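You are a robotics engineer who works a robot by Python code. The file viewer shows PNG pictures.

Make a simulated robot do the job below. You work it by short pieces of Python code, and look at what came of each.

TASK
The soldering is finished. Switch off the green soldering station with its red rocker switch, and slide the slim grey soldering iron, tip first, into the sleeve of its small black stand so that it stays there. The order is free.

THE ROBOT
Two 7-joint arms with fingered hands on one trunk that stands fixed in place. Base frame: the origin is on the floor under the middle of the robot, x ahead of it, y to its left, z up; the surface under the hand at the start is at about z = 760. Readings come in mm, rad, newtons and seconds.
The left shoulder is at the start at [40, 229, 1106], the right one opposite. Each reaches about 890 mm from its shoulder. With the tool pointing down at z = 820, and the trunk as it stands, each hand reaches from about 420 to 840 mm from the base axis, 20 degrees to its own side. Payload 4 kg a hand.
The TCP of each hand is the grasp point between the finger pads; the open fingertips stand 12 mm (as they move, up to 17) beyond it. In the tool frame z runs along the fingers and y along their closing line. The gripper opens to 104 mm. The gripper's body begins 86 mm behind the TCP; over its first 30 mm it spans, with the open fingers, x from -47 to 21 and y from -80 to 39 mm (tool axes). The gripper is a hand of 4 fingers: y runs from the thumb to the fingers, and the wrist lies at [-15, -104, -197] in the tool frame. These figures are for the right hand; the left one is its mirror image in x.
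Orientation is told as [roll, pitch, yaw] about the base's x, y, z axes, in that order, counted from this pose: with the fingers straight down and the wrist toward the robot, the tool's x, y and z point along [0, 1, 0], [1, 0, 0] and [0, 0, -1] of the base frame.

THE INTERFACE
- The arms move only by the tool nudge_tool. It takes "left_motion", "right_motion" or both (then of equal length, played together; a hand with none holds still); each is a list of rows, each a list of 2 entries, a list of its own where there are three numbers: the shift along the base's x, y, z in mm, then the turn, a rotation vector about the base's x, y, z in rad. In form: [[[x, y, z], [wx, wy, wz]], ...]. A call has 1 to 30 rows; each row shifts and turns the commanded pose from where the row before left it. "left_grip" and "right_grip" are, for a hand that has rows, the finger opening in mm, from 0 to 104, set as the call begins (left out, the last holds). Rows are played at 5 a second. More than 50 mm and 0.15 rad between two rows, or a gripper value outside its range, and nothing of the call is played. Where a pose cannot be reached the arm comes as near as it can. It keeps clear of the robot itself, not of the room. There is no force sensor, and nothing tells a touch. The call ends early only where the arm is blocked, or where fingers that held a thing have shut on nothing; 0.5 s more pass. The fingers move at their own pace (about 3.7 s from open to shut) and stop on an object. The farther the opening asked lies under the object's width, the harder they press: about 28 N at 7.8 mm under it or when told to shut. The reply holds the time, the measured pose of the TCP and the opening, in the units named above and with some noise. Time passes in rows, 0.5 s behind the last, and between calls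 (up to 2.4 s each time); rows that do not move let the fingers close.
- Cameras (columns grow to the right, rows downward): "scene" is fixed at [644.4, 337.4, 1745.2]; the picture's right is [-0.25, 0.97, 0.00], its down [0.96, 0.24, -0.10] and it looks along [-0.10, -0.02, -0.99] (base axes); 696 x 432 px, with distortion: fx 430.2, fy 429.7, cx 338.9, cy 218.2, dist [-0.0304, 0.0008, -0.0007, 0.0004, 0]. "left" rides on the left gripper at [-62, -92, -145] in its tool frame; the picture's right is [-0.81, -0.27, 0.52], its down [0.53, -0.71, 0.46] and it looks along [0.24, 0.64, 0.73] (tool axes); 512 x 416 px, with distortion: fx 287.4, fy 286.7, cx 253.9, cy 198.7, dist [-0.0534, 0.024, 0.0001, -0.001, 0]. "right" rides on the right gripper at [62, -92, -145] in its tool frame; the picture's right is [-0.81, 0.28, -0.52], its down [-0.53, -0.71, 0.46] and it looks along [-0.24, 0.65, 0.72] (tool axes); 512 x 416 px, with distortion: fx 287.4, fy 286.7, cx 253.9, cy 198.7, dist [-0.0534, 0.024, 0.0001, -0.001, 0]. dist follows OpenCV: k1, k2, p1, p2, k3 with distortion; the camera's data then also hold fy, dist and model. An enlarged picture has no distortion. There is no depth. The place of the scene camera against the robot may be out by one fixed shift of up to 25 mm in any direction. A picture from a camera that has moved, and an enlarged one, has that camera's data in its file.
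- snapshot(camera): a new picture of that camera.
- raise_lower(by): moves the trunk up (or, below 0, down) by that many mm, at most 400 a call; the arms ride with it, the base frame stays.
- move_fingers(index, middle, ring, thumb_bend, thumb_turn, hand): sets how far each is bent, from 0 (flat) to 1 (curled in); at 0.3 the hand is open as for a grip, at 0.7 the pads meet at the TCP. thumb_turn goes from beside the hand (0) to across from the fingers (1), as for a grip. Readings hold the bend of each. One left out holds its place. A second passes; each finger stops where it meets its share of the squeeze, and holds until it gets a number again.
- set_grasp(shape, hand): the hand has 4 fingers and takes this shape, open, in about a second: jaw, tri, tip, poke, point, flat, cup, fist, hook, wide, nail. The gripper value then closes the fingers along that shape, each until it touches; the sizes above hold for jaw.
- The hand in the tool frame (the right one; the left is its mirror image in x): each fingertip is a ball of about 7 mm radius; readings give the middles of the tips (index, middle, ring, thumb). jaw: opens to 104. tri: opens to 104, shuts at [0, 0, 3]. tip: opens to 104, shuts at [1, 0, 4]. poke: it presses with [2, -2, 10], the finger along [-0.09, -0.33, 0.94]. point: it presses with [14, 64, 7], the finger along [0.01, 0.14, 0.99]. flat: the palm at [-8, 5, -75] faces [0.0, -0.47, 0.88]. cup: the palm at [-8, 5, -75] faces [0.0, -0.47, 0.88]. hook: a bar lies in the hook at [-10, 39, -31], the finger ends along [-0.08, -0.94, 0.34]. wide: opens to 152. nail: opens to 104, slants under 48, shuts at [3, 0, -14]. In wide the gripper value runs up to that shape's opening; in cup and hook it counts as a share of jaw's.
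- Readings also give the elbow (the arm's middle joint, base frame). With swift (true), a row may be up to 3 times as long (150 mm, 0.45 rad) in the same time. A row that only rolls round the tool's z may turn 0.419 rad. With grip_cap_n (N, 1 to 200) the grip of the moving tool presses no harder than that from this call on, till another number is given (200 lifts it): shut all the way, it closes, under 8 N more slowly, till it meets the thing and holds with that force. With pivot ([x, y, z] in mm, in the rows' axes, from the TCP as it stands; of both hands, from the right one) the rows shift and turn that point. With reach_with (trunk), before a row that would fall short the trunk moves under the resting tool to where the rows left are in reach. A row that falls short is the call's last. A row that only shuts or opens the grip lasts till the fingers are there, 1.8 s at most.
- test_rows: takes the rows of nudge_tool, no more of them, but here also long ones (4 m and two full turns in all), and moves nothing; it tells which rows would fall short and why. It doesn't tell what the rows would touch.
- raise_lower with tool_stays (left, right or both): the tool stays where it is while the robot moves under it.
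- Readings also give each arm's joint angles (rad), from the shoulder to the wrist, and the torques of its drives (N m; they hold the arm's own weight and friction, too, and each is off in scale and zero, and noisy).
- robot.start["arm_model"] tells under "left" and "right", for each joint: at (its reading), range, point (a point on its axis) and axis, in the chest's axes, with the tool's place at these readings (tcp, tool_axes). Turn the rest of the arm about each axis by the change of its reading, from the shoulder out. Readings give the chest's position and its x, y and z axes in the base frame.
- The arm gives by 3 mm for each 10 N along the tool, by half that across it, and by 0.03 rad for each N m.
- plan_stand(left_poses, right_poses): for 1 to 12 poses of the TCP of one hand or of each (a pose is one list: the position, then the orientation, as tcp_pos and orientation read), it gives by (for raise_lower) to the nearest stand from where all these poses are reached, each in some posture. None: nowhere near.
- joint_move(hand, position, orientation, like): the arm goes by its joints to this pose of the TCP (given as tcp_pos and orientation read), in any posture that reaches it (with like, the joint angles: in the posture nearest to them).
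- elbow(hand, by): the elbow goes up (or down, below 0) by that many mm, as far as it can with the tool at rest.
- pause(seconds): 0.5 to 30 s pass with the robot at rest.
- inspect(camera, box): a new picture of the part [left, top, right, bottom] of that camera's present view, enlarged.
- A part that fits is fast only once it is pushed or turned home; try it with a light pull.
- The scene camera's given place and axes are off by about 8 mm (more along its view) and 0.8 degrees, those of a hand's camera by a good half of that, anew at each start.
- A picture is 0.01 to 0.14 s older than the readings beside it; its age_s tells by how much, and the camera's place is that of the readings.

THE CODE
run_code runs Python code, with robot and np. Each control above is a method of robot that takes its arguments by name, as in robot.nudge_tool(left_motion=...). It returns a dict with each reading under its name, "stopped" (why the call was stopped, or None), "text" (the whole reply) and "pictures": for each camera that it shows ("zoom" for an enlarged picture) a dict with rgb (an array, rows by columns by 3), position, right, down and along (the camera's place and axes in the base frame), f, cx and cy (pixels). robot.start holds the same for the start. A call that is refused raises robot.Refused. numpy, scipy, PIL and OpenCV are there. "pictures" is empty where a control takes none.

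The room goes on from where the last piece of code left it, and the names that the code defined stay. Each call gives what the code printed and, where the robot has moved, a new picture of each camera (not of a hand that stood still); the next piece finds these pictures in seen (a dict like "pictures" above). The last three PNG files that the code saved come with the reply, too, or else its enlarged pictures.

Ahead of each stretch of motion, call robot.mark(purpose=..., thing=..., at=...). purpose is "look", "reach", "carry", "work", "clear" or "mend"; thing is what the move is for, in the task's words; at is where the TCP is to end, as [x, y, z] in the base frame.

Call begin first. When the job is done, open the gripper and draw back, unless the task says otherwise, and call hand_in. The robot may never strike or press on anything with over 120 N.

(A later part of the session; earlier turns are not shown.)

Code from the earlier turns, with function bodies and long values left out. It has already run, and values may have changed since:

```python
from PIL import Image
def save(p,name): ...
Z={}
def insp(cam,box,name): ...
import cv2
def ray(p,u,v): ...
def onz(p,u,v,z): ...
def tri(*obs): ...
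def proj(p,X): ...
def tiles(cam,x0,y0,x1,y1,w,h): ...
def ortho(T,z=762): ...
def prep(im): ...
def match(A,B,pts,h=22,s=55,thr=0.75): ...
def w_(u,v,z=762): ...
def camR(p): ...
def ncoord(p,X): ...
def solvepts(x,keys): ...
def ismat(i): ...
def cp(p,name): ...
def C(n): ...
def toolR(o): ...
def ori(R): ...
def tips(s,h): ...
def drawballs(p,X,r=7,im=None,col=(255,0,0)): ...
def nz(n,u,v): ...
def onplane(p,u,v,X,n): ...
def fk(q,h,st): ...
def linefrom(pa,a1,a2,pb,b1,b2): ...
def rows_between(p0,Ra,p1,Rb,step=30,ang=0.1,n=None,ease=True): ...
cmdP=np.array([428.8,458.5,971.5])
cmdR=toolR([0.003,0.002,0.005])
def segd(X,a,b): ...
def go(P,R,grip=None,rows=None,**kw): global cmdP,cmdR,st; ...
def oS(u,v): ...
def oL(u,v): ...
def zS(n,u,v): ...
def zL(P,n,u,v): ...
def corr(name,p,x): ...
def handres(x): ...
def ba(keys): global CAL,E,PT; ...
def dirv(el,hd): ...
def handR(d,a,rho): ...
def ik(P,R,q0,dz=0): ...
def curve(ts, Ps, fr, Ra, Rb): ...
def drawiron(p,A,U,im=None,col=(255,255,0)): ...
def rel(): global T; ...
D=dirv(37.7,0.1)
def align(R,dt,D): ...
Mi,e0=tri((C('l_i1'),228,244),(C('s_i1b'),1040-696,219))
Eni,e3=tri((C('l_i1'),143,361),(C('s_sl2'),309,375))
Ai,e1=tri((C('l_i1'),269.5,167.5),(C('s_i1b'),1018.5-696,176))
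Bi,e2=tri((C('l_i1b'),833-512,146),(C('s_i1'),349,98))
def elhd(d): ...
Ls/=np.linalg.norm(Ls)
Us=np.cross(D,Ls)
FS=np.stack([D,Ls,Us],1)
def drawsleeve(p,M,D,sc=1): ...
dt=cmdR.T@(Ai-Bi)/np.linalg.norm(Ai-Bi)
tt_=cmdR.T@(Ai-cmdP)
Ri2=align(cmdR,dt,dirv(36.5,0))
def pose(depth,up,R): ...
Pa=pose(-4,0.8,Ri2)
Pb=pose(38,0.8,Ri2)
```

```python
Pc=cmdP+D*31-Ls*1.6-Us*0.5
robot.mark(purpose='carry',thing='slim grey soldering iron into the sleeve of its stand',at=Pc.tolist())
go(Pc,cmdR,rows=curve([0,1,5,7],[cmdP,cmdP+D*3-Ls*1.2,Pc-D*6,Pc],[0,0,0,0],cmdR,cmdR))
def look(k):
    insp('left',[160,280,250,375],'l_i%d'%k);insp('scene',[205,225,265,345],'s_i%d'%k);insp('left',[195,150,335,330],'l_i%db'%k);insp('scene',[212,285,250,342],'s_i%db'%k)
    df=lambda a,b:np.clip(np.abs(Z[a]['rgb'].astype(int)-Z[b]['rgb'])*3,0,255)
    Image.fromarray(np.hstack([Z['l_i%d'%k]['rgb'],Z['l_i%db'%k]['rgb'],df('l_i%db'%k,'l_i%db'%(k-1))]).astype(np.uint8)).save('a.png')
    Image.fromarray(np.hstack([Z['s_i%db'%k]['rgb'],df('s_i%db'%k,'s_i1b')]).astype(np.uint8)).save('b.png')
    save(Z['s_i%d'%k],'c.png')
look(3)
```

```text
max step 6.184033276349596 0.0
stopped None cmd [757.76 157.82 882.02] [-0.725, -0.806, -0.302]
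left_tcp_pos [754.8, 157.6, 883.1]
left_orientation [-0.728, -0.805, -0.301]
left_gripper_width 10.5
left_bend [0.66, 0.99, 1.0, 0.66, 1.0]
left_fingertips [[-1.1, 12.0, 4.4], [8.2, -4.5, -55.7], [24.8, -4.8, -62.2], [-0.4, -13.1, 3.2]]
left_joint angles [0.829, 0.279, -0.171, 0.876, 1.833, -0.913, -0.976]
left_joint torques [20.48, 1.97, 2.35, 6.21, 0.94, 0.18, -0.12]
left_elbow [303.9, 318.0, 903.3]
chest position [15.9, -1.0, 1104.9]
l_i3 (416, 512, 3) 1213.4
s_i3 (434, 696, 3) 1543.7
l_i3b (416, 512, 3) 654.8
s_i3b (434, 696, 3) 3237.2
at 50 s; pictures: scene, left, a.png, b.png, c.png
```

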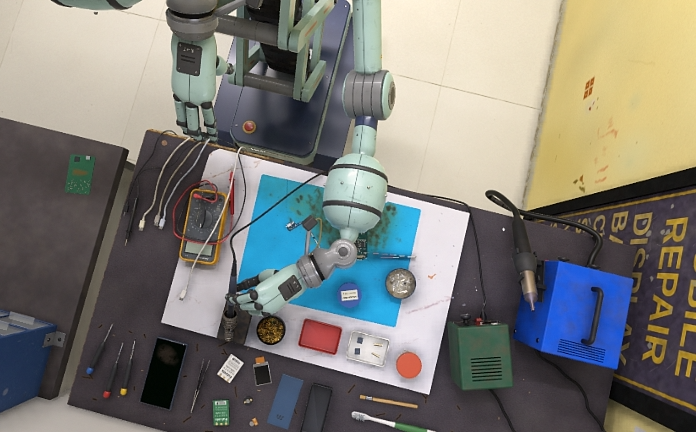

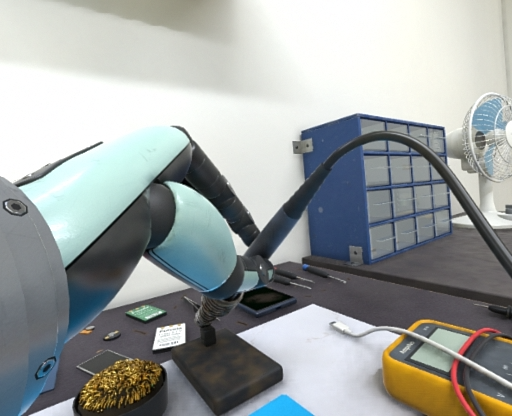

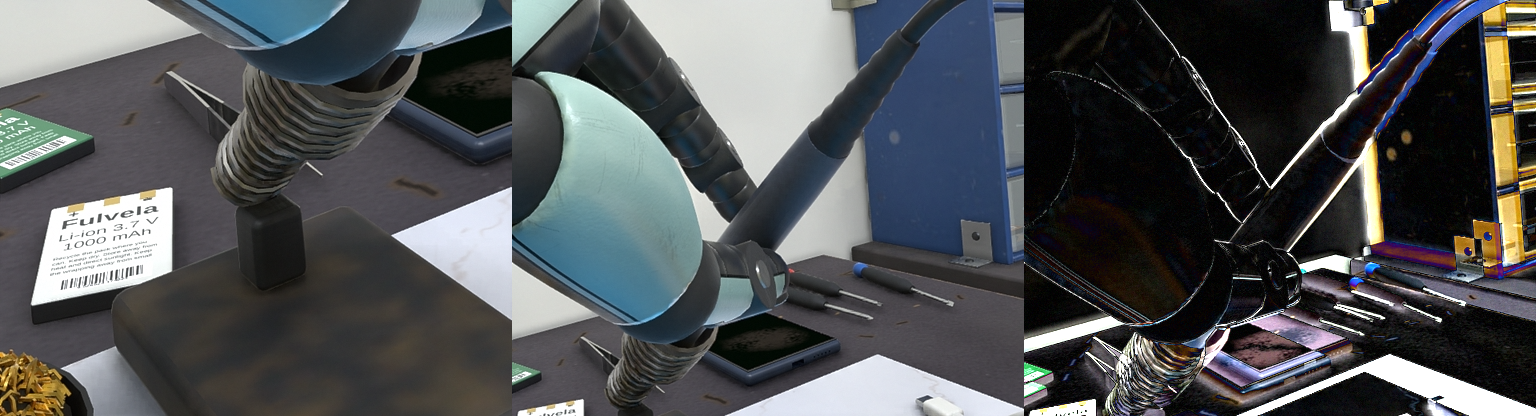

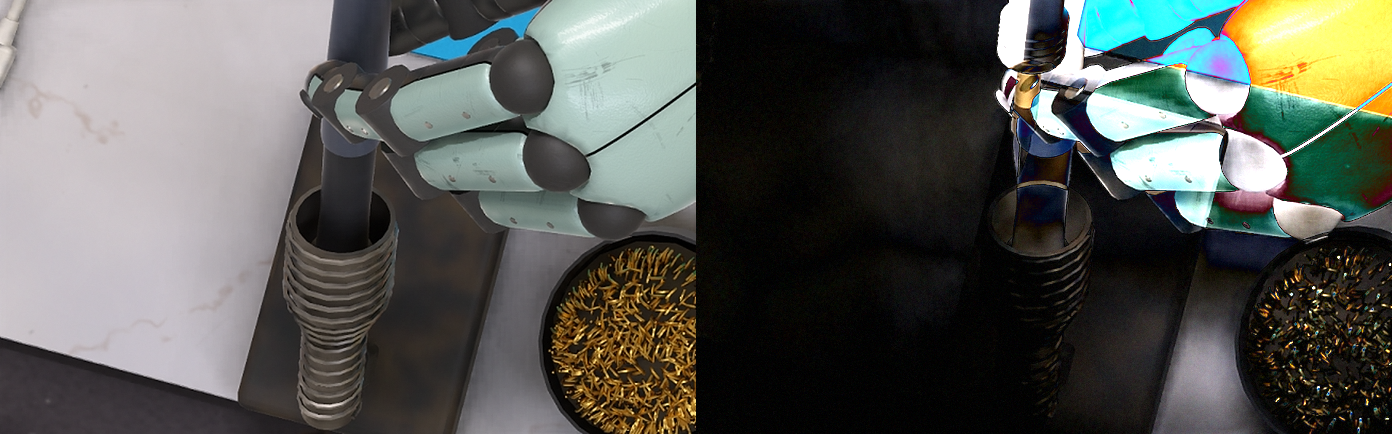

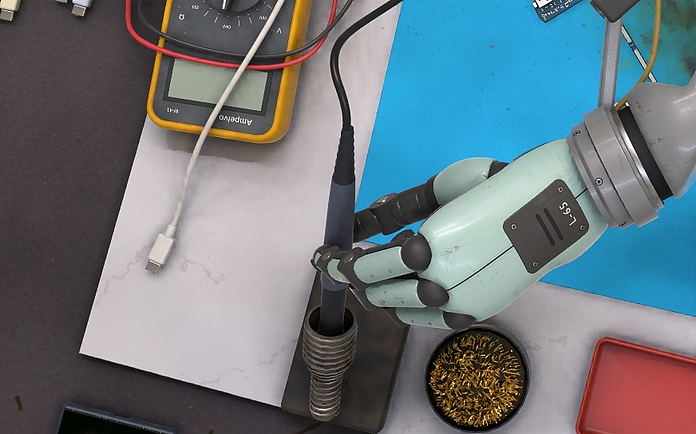

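```python
Pd=cmdP+D*4-Us*3
robot.mark(purpose='work',thing='slim grey soldering iron into the sleeve of its stand',at=Pd.tolist())
go(Pd,cmdR,n=3)
look(4)
Image.fromarray(np.hstack([Z['s_i3']['rgb'][:,250:450],Z['s_i4']['rgb'][:,250:450]]).astype(np.uint8)).resize((800,868),Image.LANCZOS).save('c.png')
```

```text
stopped None cmd [759.09 157.82 877.2 ] [-0.725, -0.806, -0.302]
left_tcp_pos [756.6, 159.3, 877.0]
left_orientation [-0.729, -0.805, -0.299]
left_gripper_width 10.5
left_bend [0.66, 0.99, 1.0, 0.66, 1.0]
left_fingertips [[-1.1, 12.0, 4.4], [8.2, -4.5, -55.7], [24.8, -4.8, -62.2], [-0.4, -13.1, 3.2]]
left_joint angles [0.834, 0.272, -0.164, 0.85, 1.84, -0.92, -0.998]
left_joint torques [20.85, 2.48, 2.12, 6.56, 0.91, 0.15, -0.09]
left_elbow [304.3, 317.5, 904.8]
chest position [16.0, -1.0, 1104.9]
l_i4 (416, 512, 3) 1213.4
s_i4 (434, 696, 3) 1543.7
l_i4b (416, 512, 3) 654.8
s_i4b (434, 696, 3) 3237.2
at 51 s; pictures: scene, left, a.png, b.png, c.png
```

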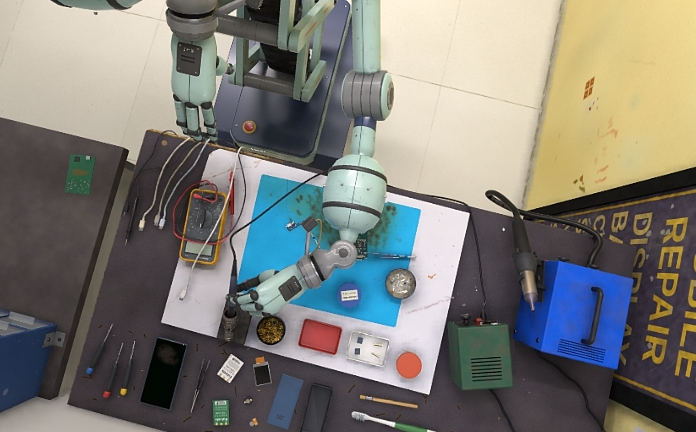

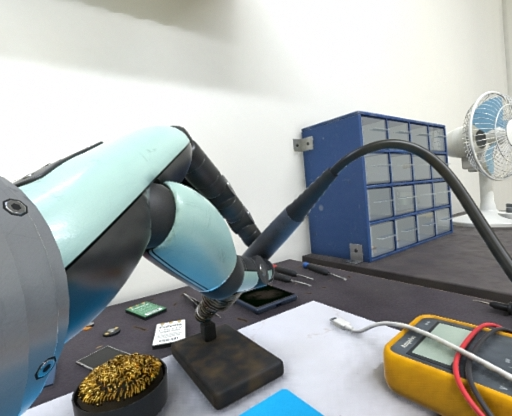

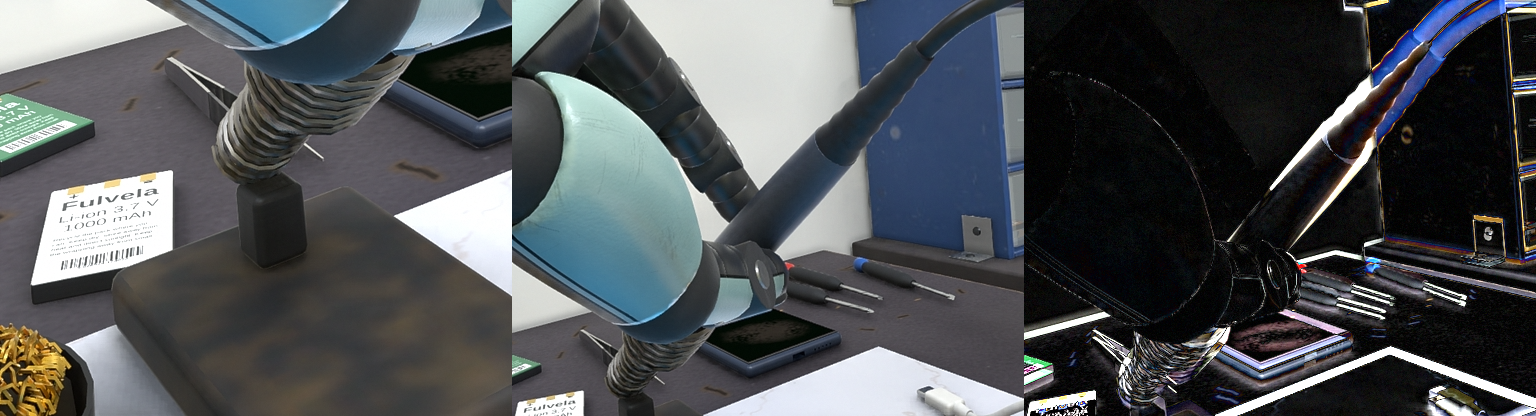

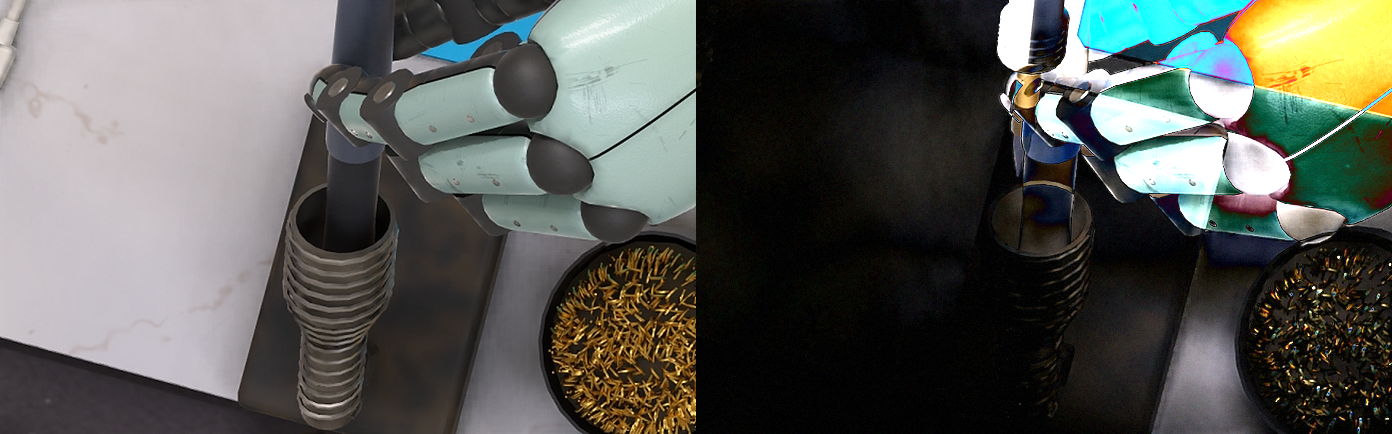

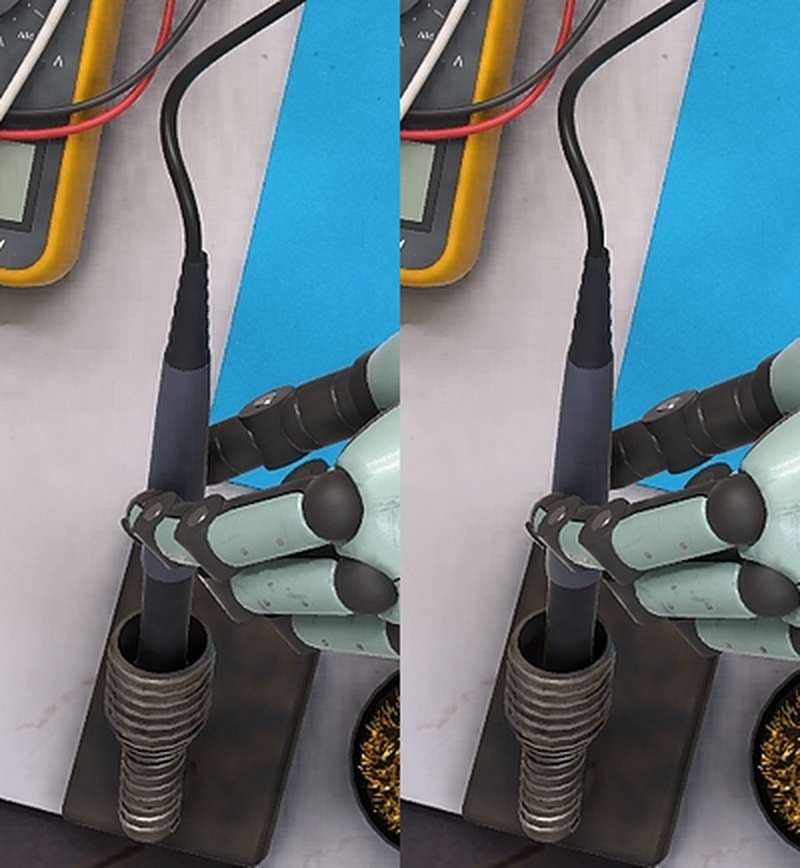

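```python
Pd=cmdP+D*3-Us*1-Ls*0.5
robot.mark(purpose='work',thing='slim grey soldering iron into the sleeve of its stand',at=Pd.tolist())
go(Pd,cmdR,n=3)
look(5)
Image.fromarray(np.hstack([Z['s_i4b']['rgb'][:,230:450],Z['s_i5b']['rgb'][:,230:450]]).astype(np.uint8)).resize((880,868),Image.LANCZOS).save('c.png')
```

```text
stopped None cmd [760.86 157.33 874.58] [-0.725, -0.806, -0.302]
left_tcp_pos [757.1, 156.9, 876.6]
left_orientation [-0.729, -0.805, -0.302]
left_gripper_width 10.5
left_bend [0.67, 0.99, 1.0, 0.66, 1.0]
left_fingertips [[-1.0, 11.2, 3.5], [7.9, -3.2, -56.4], [24.8, -4.8, -62.2], [-0.4, -13.1, 3.2]]
left_joint angles [0.84, 0.267, -0.162, 0.834, 1.84, -0.923, -1.011]
left_joint torques [19.57, 2.5, 1.56, 6.25, 0.32, 0.69, -0.12]
left_elbow [310.9, 314.5, 903.8]
chest position [15.5, -1.1, 1104.9]
l_i5 (416, 512, 3) 1213.4
s_i5 (434, 696, 3) 1543.7
l_i5b (416, 512, 3) 654.8
s_i5b (434, 696, 3) 3237.2
at 52 s; pictures: scene, a.png, b.png, c.png
```

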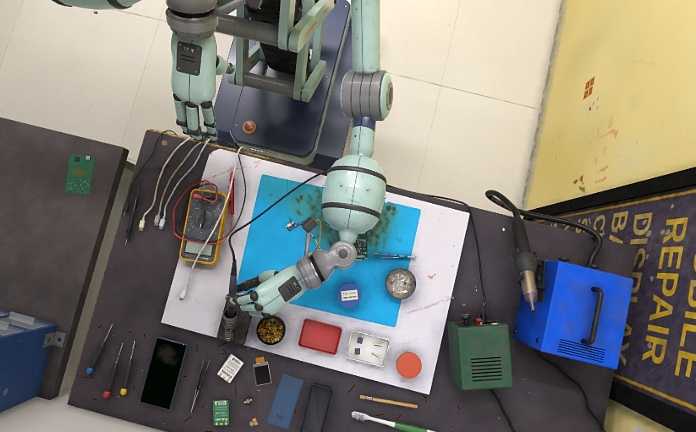

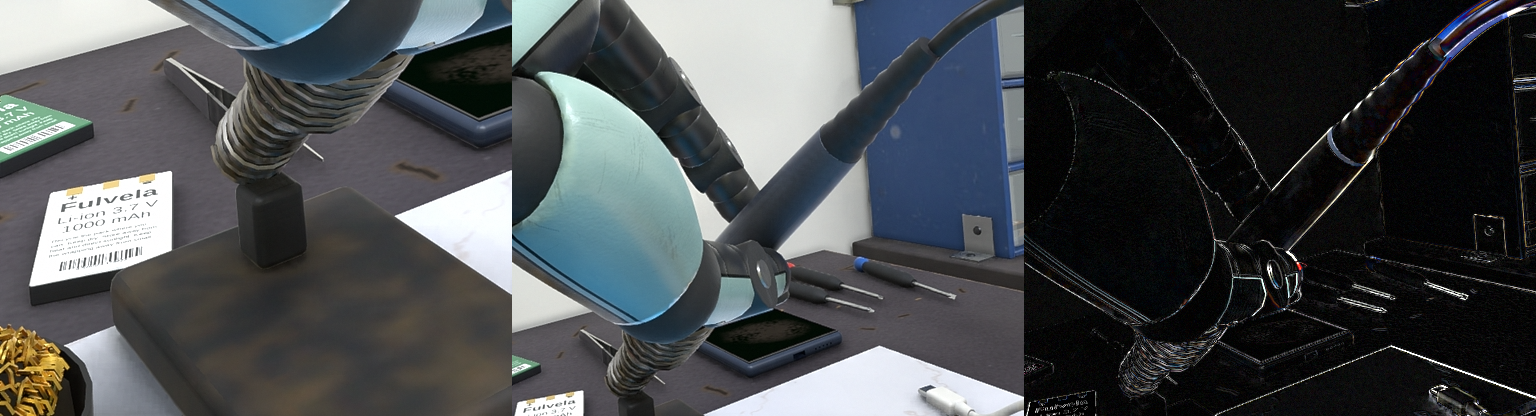

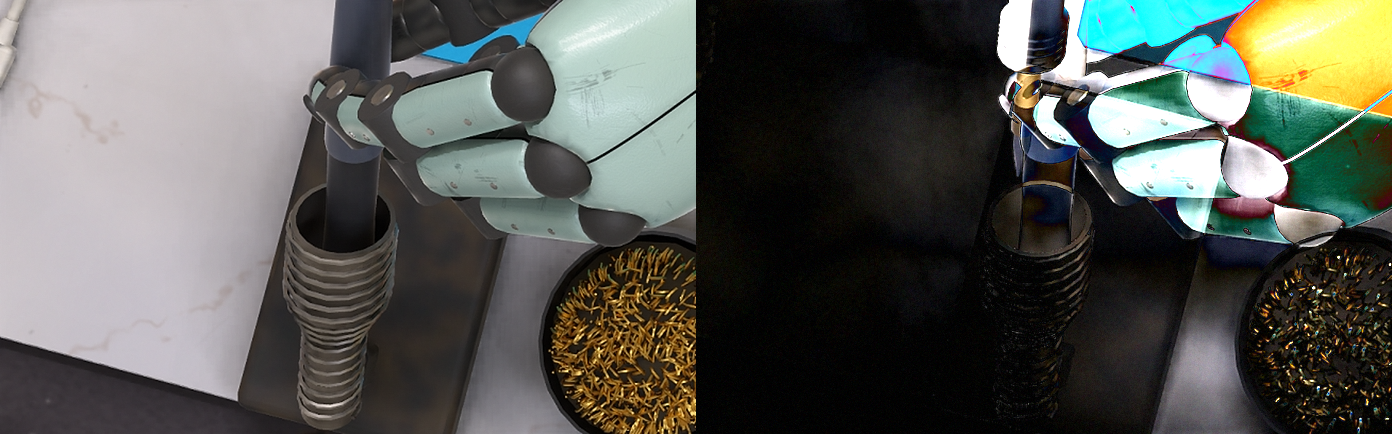

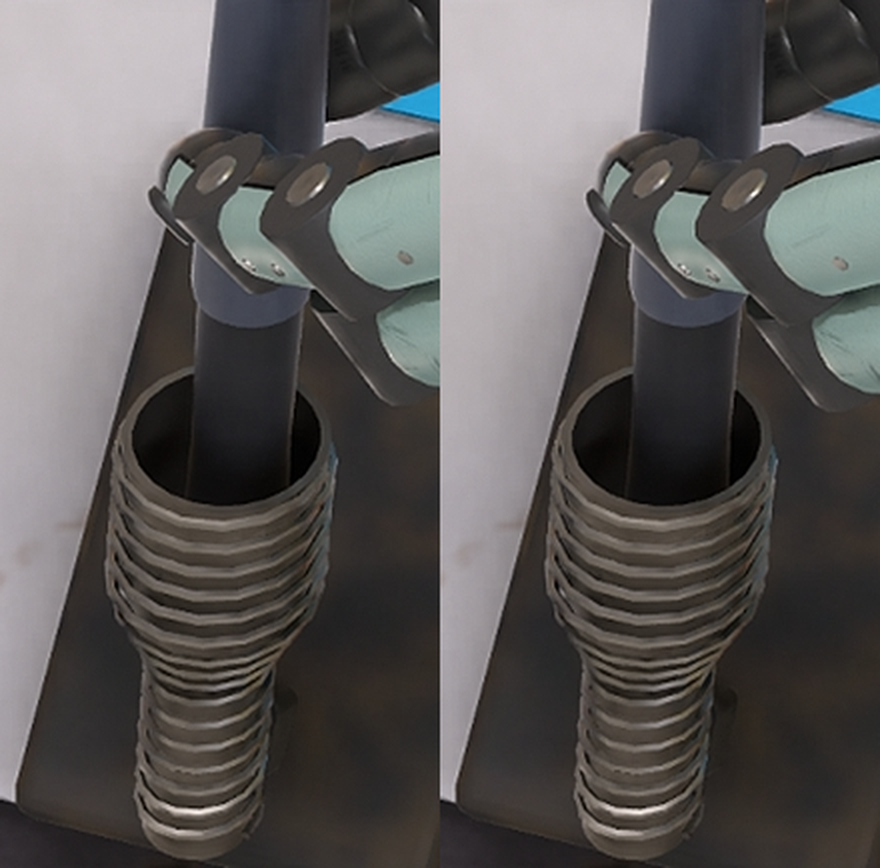

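```python
Pe=cmdP-D*2.5
robot.mark(purpose='clear',thing='slim grey soldering iron',at=Pe.tolist())
go(Pe,cmdR,grip=44,rows=[[(-D*1.25).tolist(),[0,0,0]]]*2+[[[0,0,0],[0,0,0]]]*5)
look(6)
```

```text
stopped None cmd [758.88 157.32 876.11] [-0.725, -0.806, -0.302]
left_tcp_pos [756.0, 157.1, 878.2]
left_orientation [-0.727, -0.804, -0.299]
left_gripper_width 44.4
left_bend [0.53, 0.93, 0.95, 0.53, 1.0]
left_fingertips [[-0.1, 28.2, 3.7], [9.4, -3.5, -46.6], [25.1, -7.3, -54.3], [0.6, -29.8, 2.7]]
left_joint angles [0.833, 0.271, -0.164, 0.852, 1.836, -0.918, -0.998]
left_joint torques [20.29, 2.28, 2.18, 6.42, 0.77, 0.17, -0.1]
left_elbow [307.2, 314.4, 902.2]
chest position [16.0, -1.1, 1104.9]
l_i6 (416, 512, 3) 1213.4
s_i6 (434, 696, 3) 1543.7
l_i6b (416, 512, 3) 654.8
s_i6b (434, 696, 3) 3237.2
at 54 s; pictures: scene, left, a.png, b.png, c.png
```

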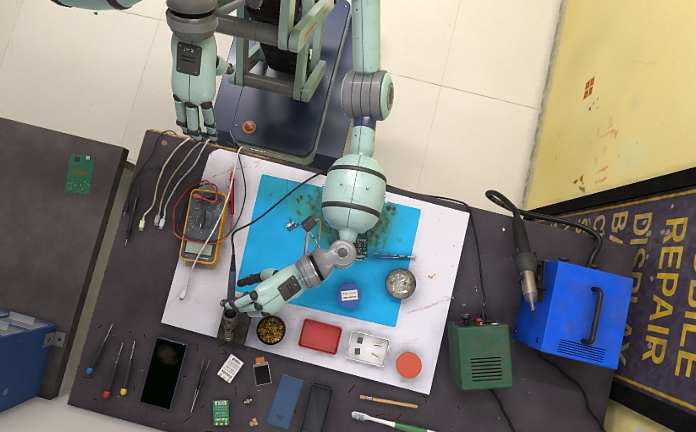

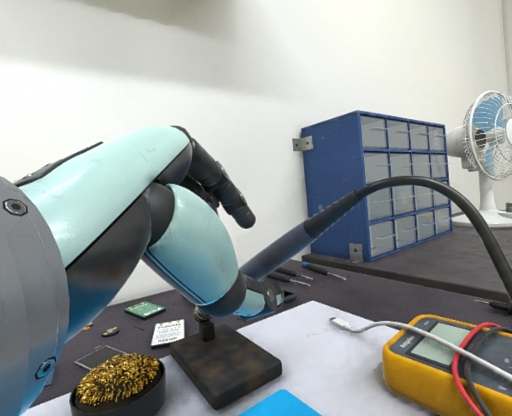

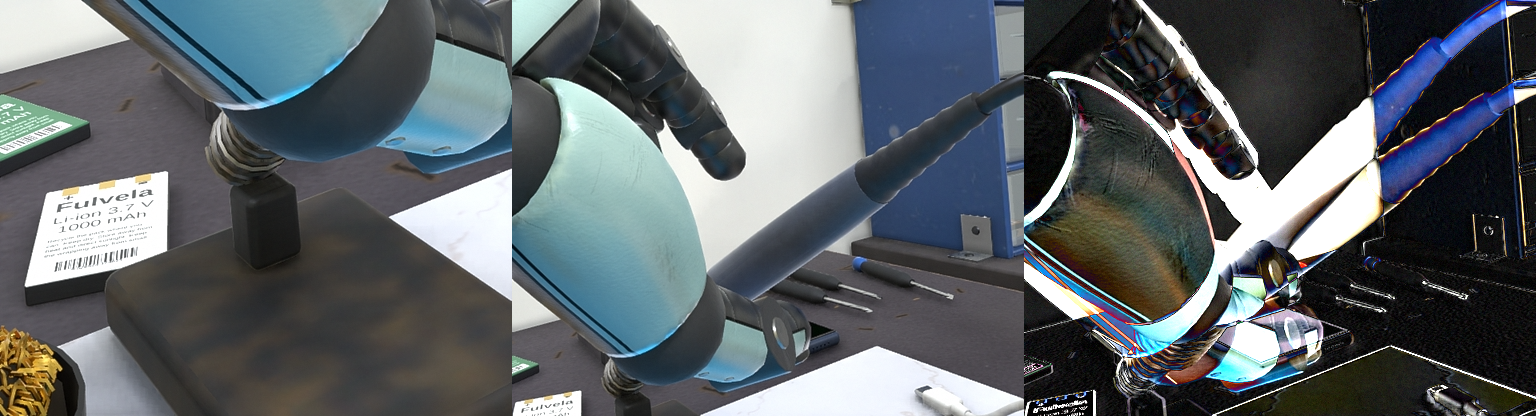

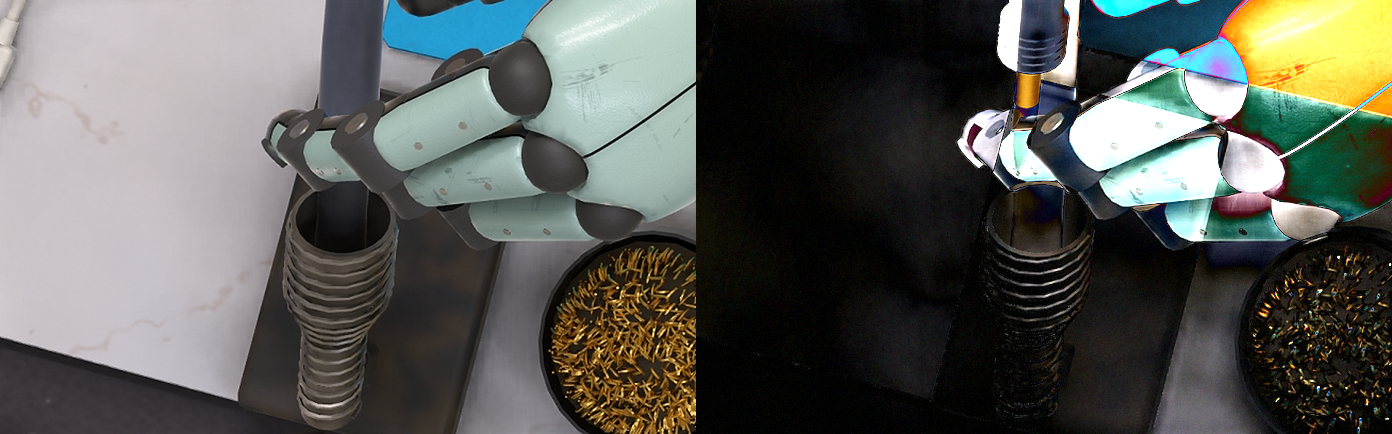

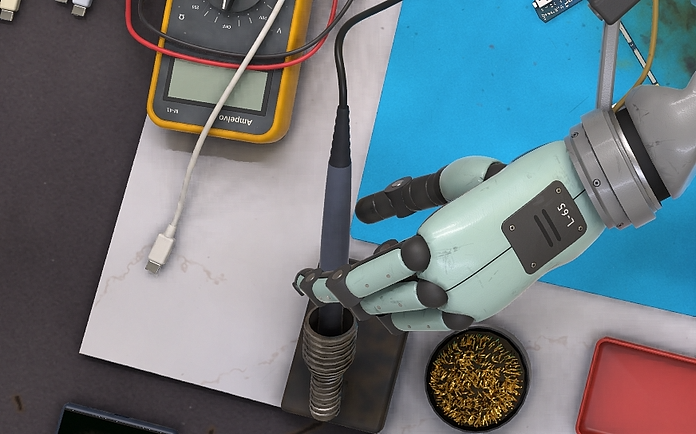

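```python
Pf=np.array([630,300,985.])
robot.mark(purpose='clear',thing='slim grey soldering iron',at=Pf.tolist())
rows=curve([0,4,12,14],[cmdP,cmdP+[-18,42,14],Pf+[10,-7,-8],Pf],[0,0,0,0],cmdR,cmdR)
go(Pf,cmdR,grip=100,rows=rows)
insp('scene',[195,225,285,350],'s_f1');insp('scene',[440,295,520,350],'s_f2')
u,v=proj(cp(robot.snapshot(camera='left')['pictures']['left'],'left'),Mi-D*25)[0];print(u,v)
insp('left',[int(max(0,u-120)),270,int(min(512,u+130)),416],'l_f')
```

```text
max step 24.78241759523104 0.0
stopped None cmd [630. 300. 985.] [-0.725, -0.806, -0.302]
left_tcp_pos [628.6, 300.7, 987.6]
left_orientation [-0.727, -0.804, -0.299]
left_gripper_width 98.2
left_bend [0.31, 0.93, 0.95, 0.33, 0.98]
left_fingertips [[-0.1, 56.7, 2.9], [8.6, -4.1, -46.9], [25.1, -7.3, -54.3], [-0.2, -58.2, 2.4]]
left_joint angles [0.538, 0.691, 0.002, 1.478, 1.93, -0.99, -0.555]
left_joint torques [14.91, 9.06, 4.72, 4.61, 0.71, 0.56, -0.12]
left_elbow [201.8, 451.6, 894.3]
chest position [15.8, -1.0, 1104.9]
s_f1 (434, 696, 3) 1480.4
s_f2 (434, 696, 3) 3335.3
286.32009551481804 305.2988609664893
l_f (416, 512, 3) 571.8
at 57 s; pictures: scene, left, s_f1.png, s_f2.png, l_f.png
```

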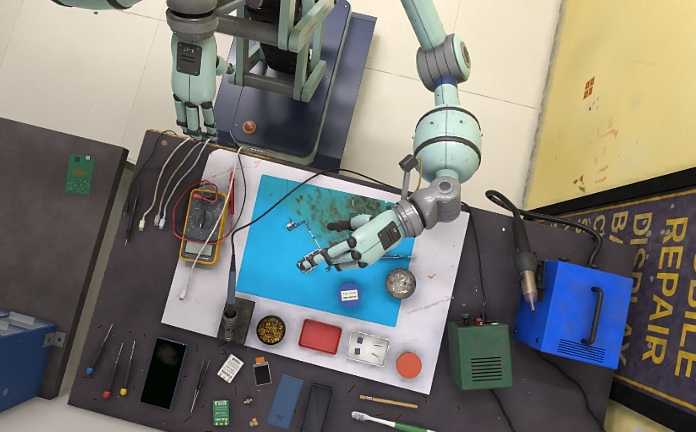

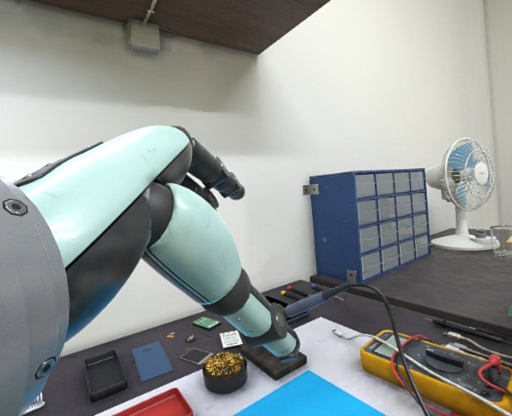

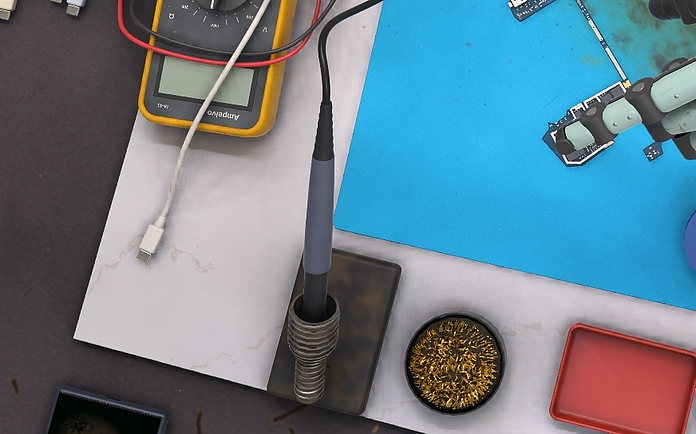

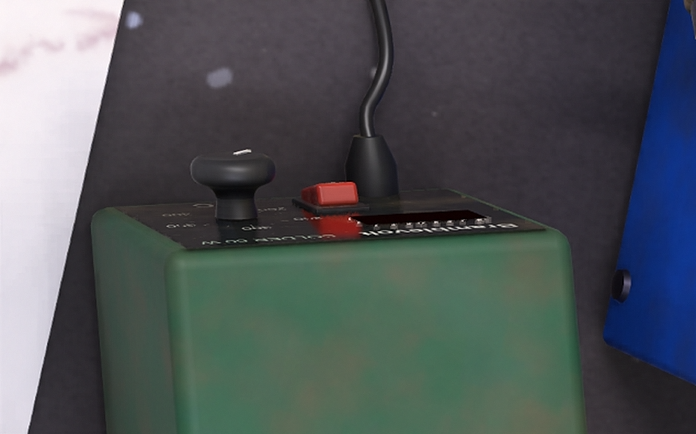

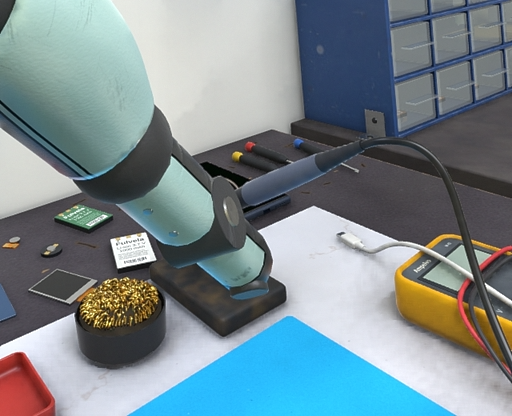

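```python
robot.pause(seconds=2)
insp('scene',[195,225,285,350],'s_f3');insp('right',[0,30,220,270],'r_f')
df=lambda a,b:np.clip(np.abs(Z[a]['rgb'].astype(int)-Z[b]['rgb'])*3,0,255)
Image.fromarray(np.hstack([Z['s_f3']['rgb'],df('s_f3','s_f1')]).astype(np.uint8)).save('a.png')
Image.fromarray(np.hstack([Z['r_mat']['rgb'],Z['r_f']['rgb'],df('r_f','r_mat')]).astype(np.uint8)).save('b.png')
Bf,e=tri((C('s_f3'),323,158),(C('l_f'),318,163));print(Bf,e,'depth',171.5-np.linalg.norm(Bf-(Mi-Us*5)),elhd(Mi-Us*5-Bf))
```

```text
s_f3 (434, 696, 3) 1480.4
r_f (416, 512, 3) 483.3
[715.42 148.98 890.41] [2.14 2.14] depth 75.62839269282705 [29.62  5.14]
at 59 s; pictures: scene, r_f.png, a.png, b.png
```

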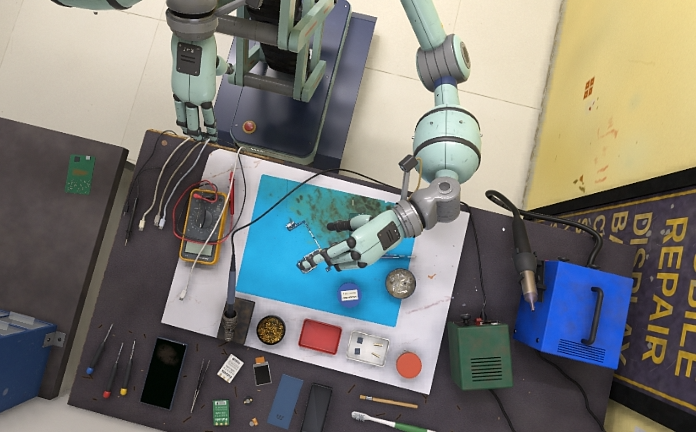

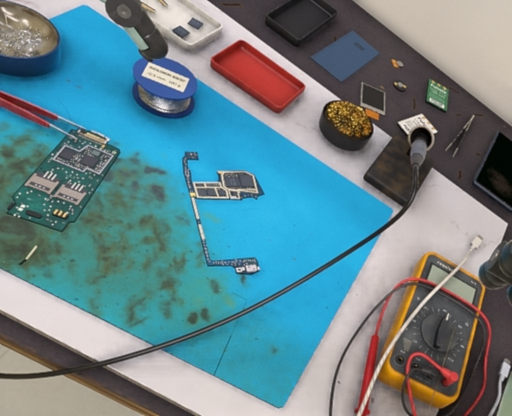

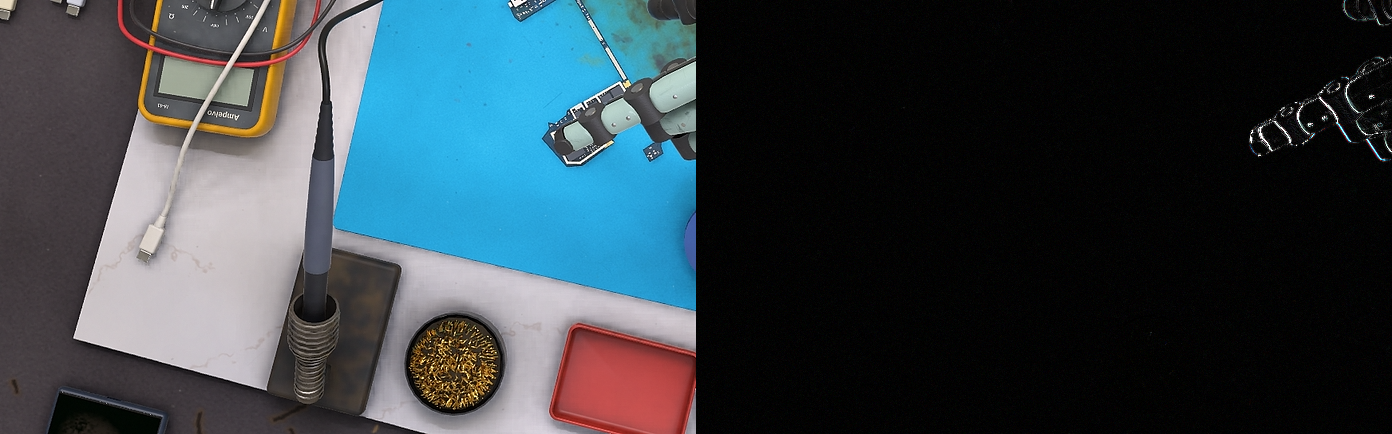

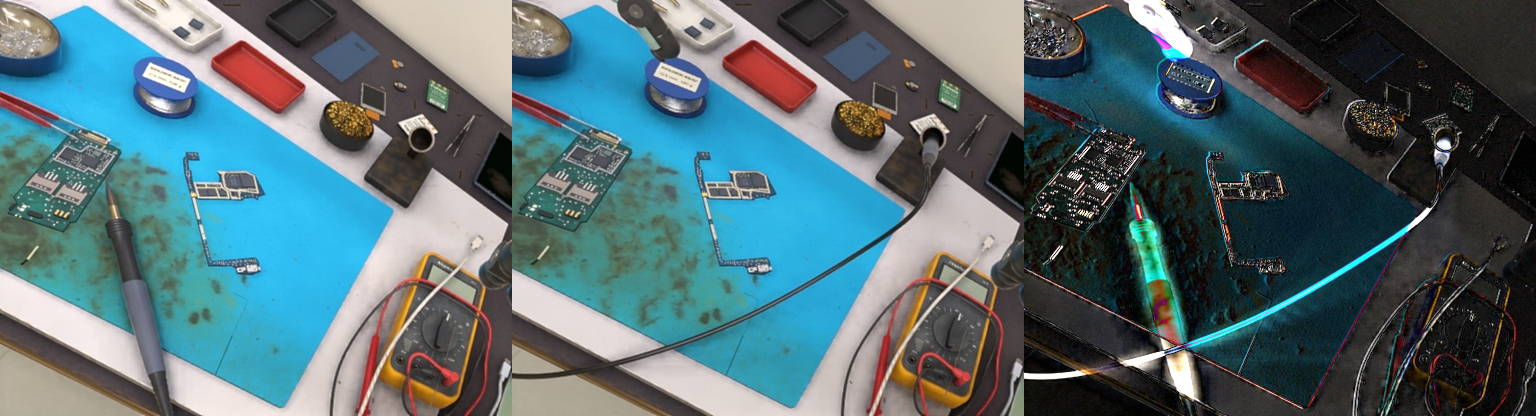

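Request:
hand_in()

```text
Handed in.
```

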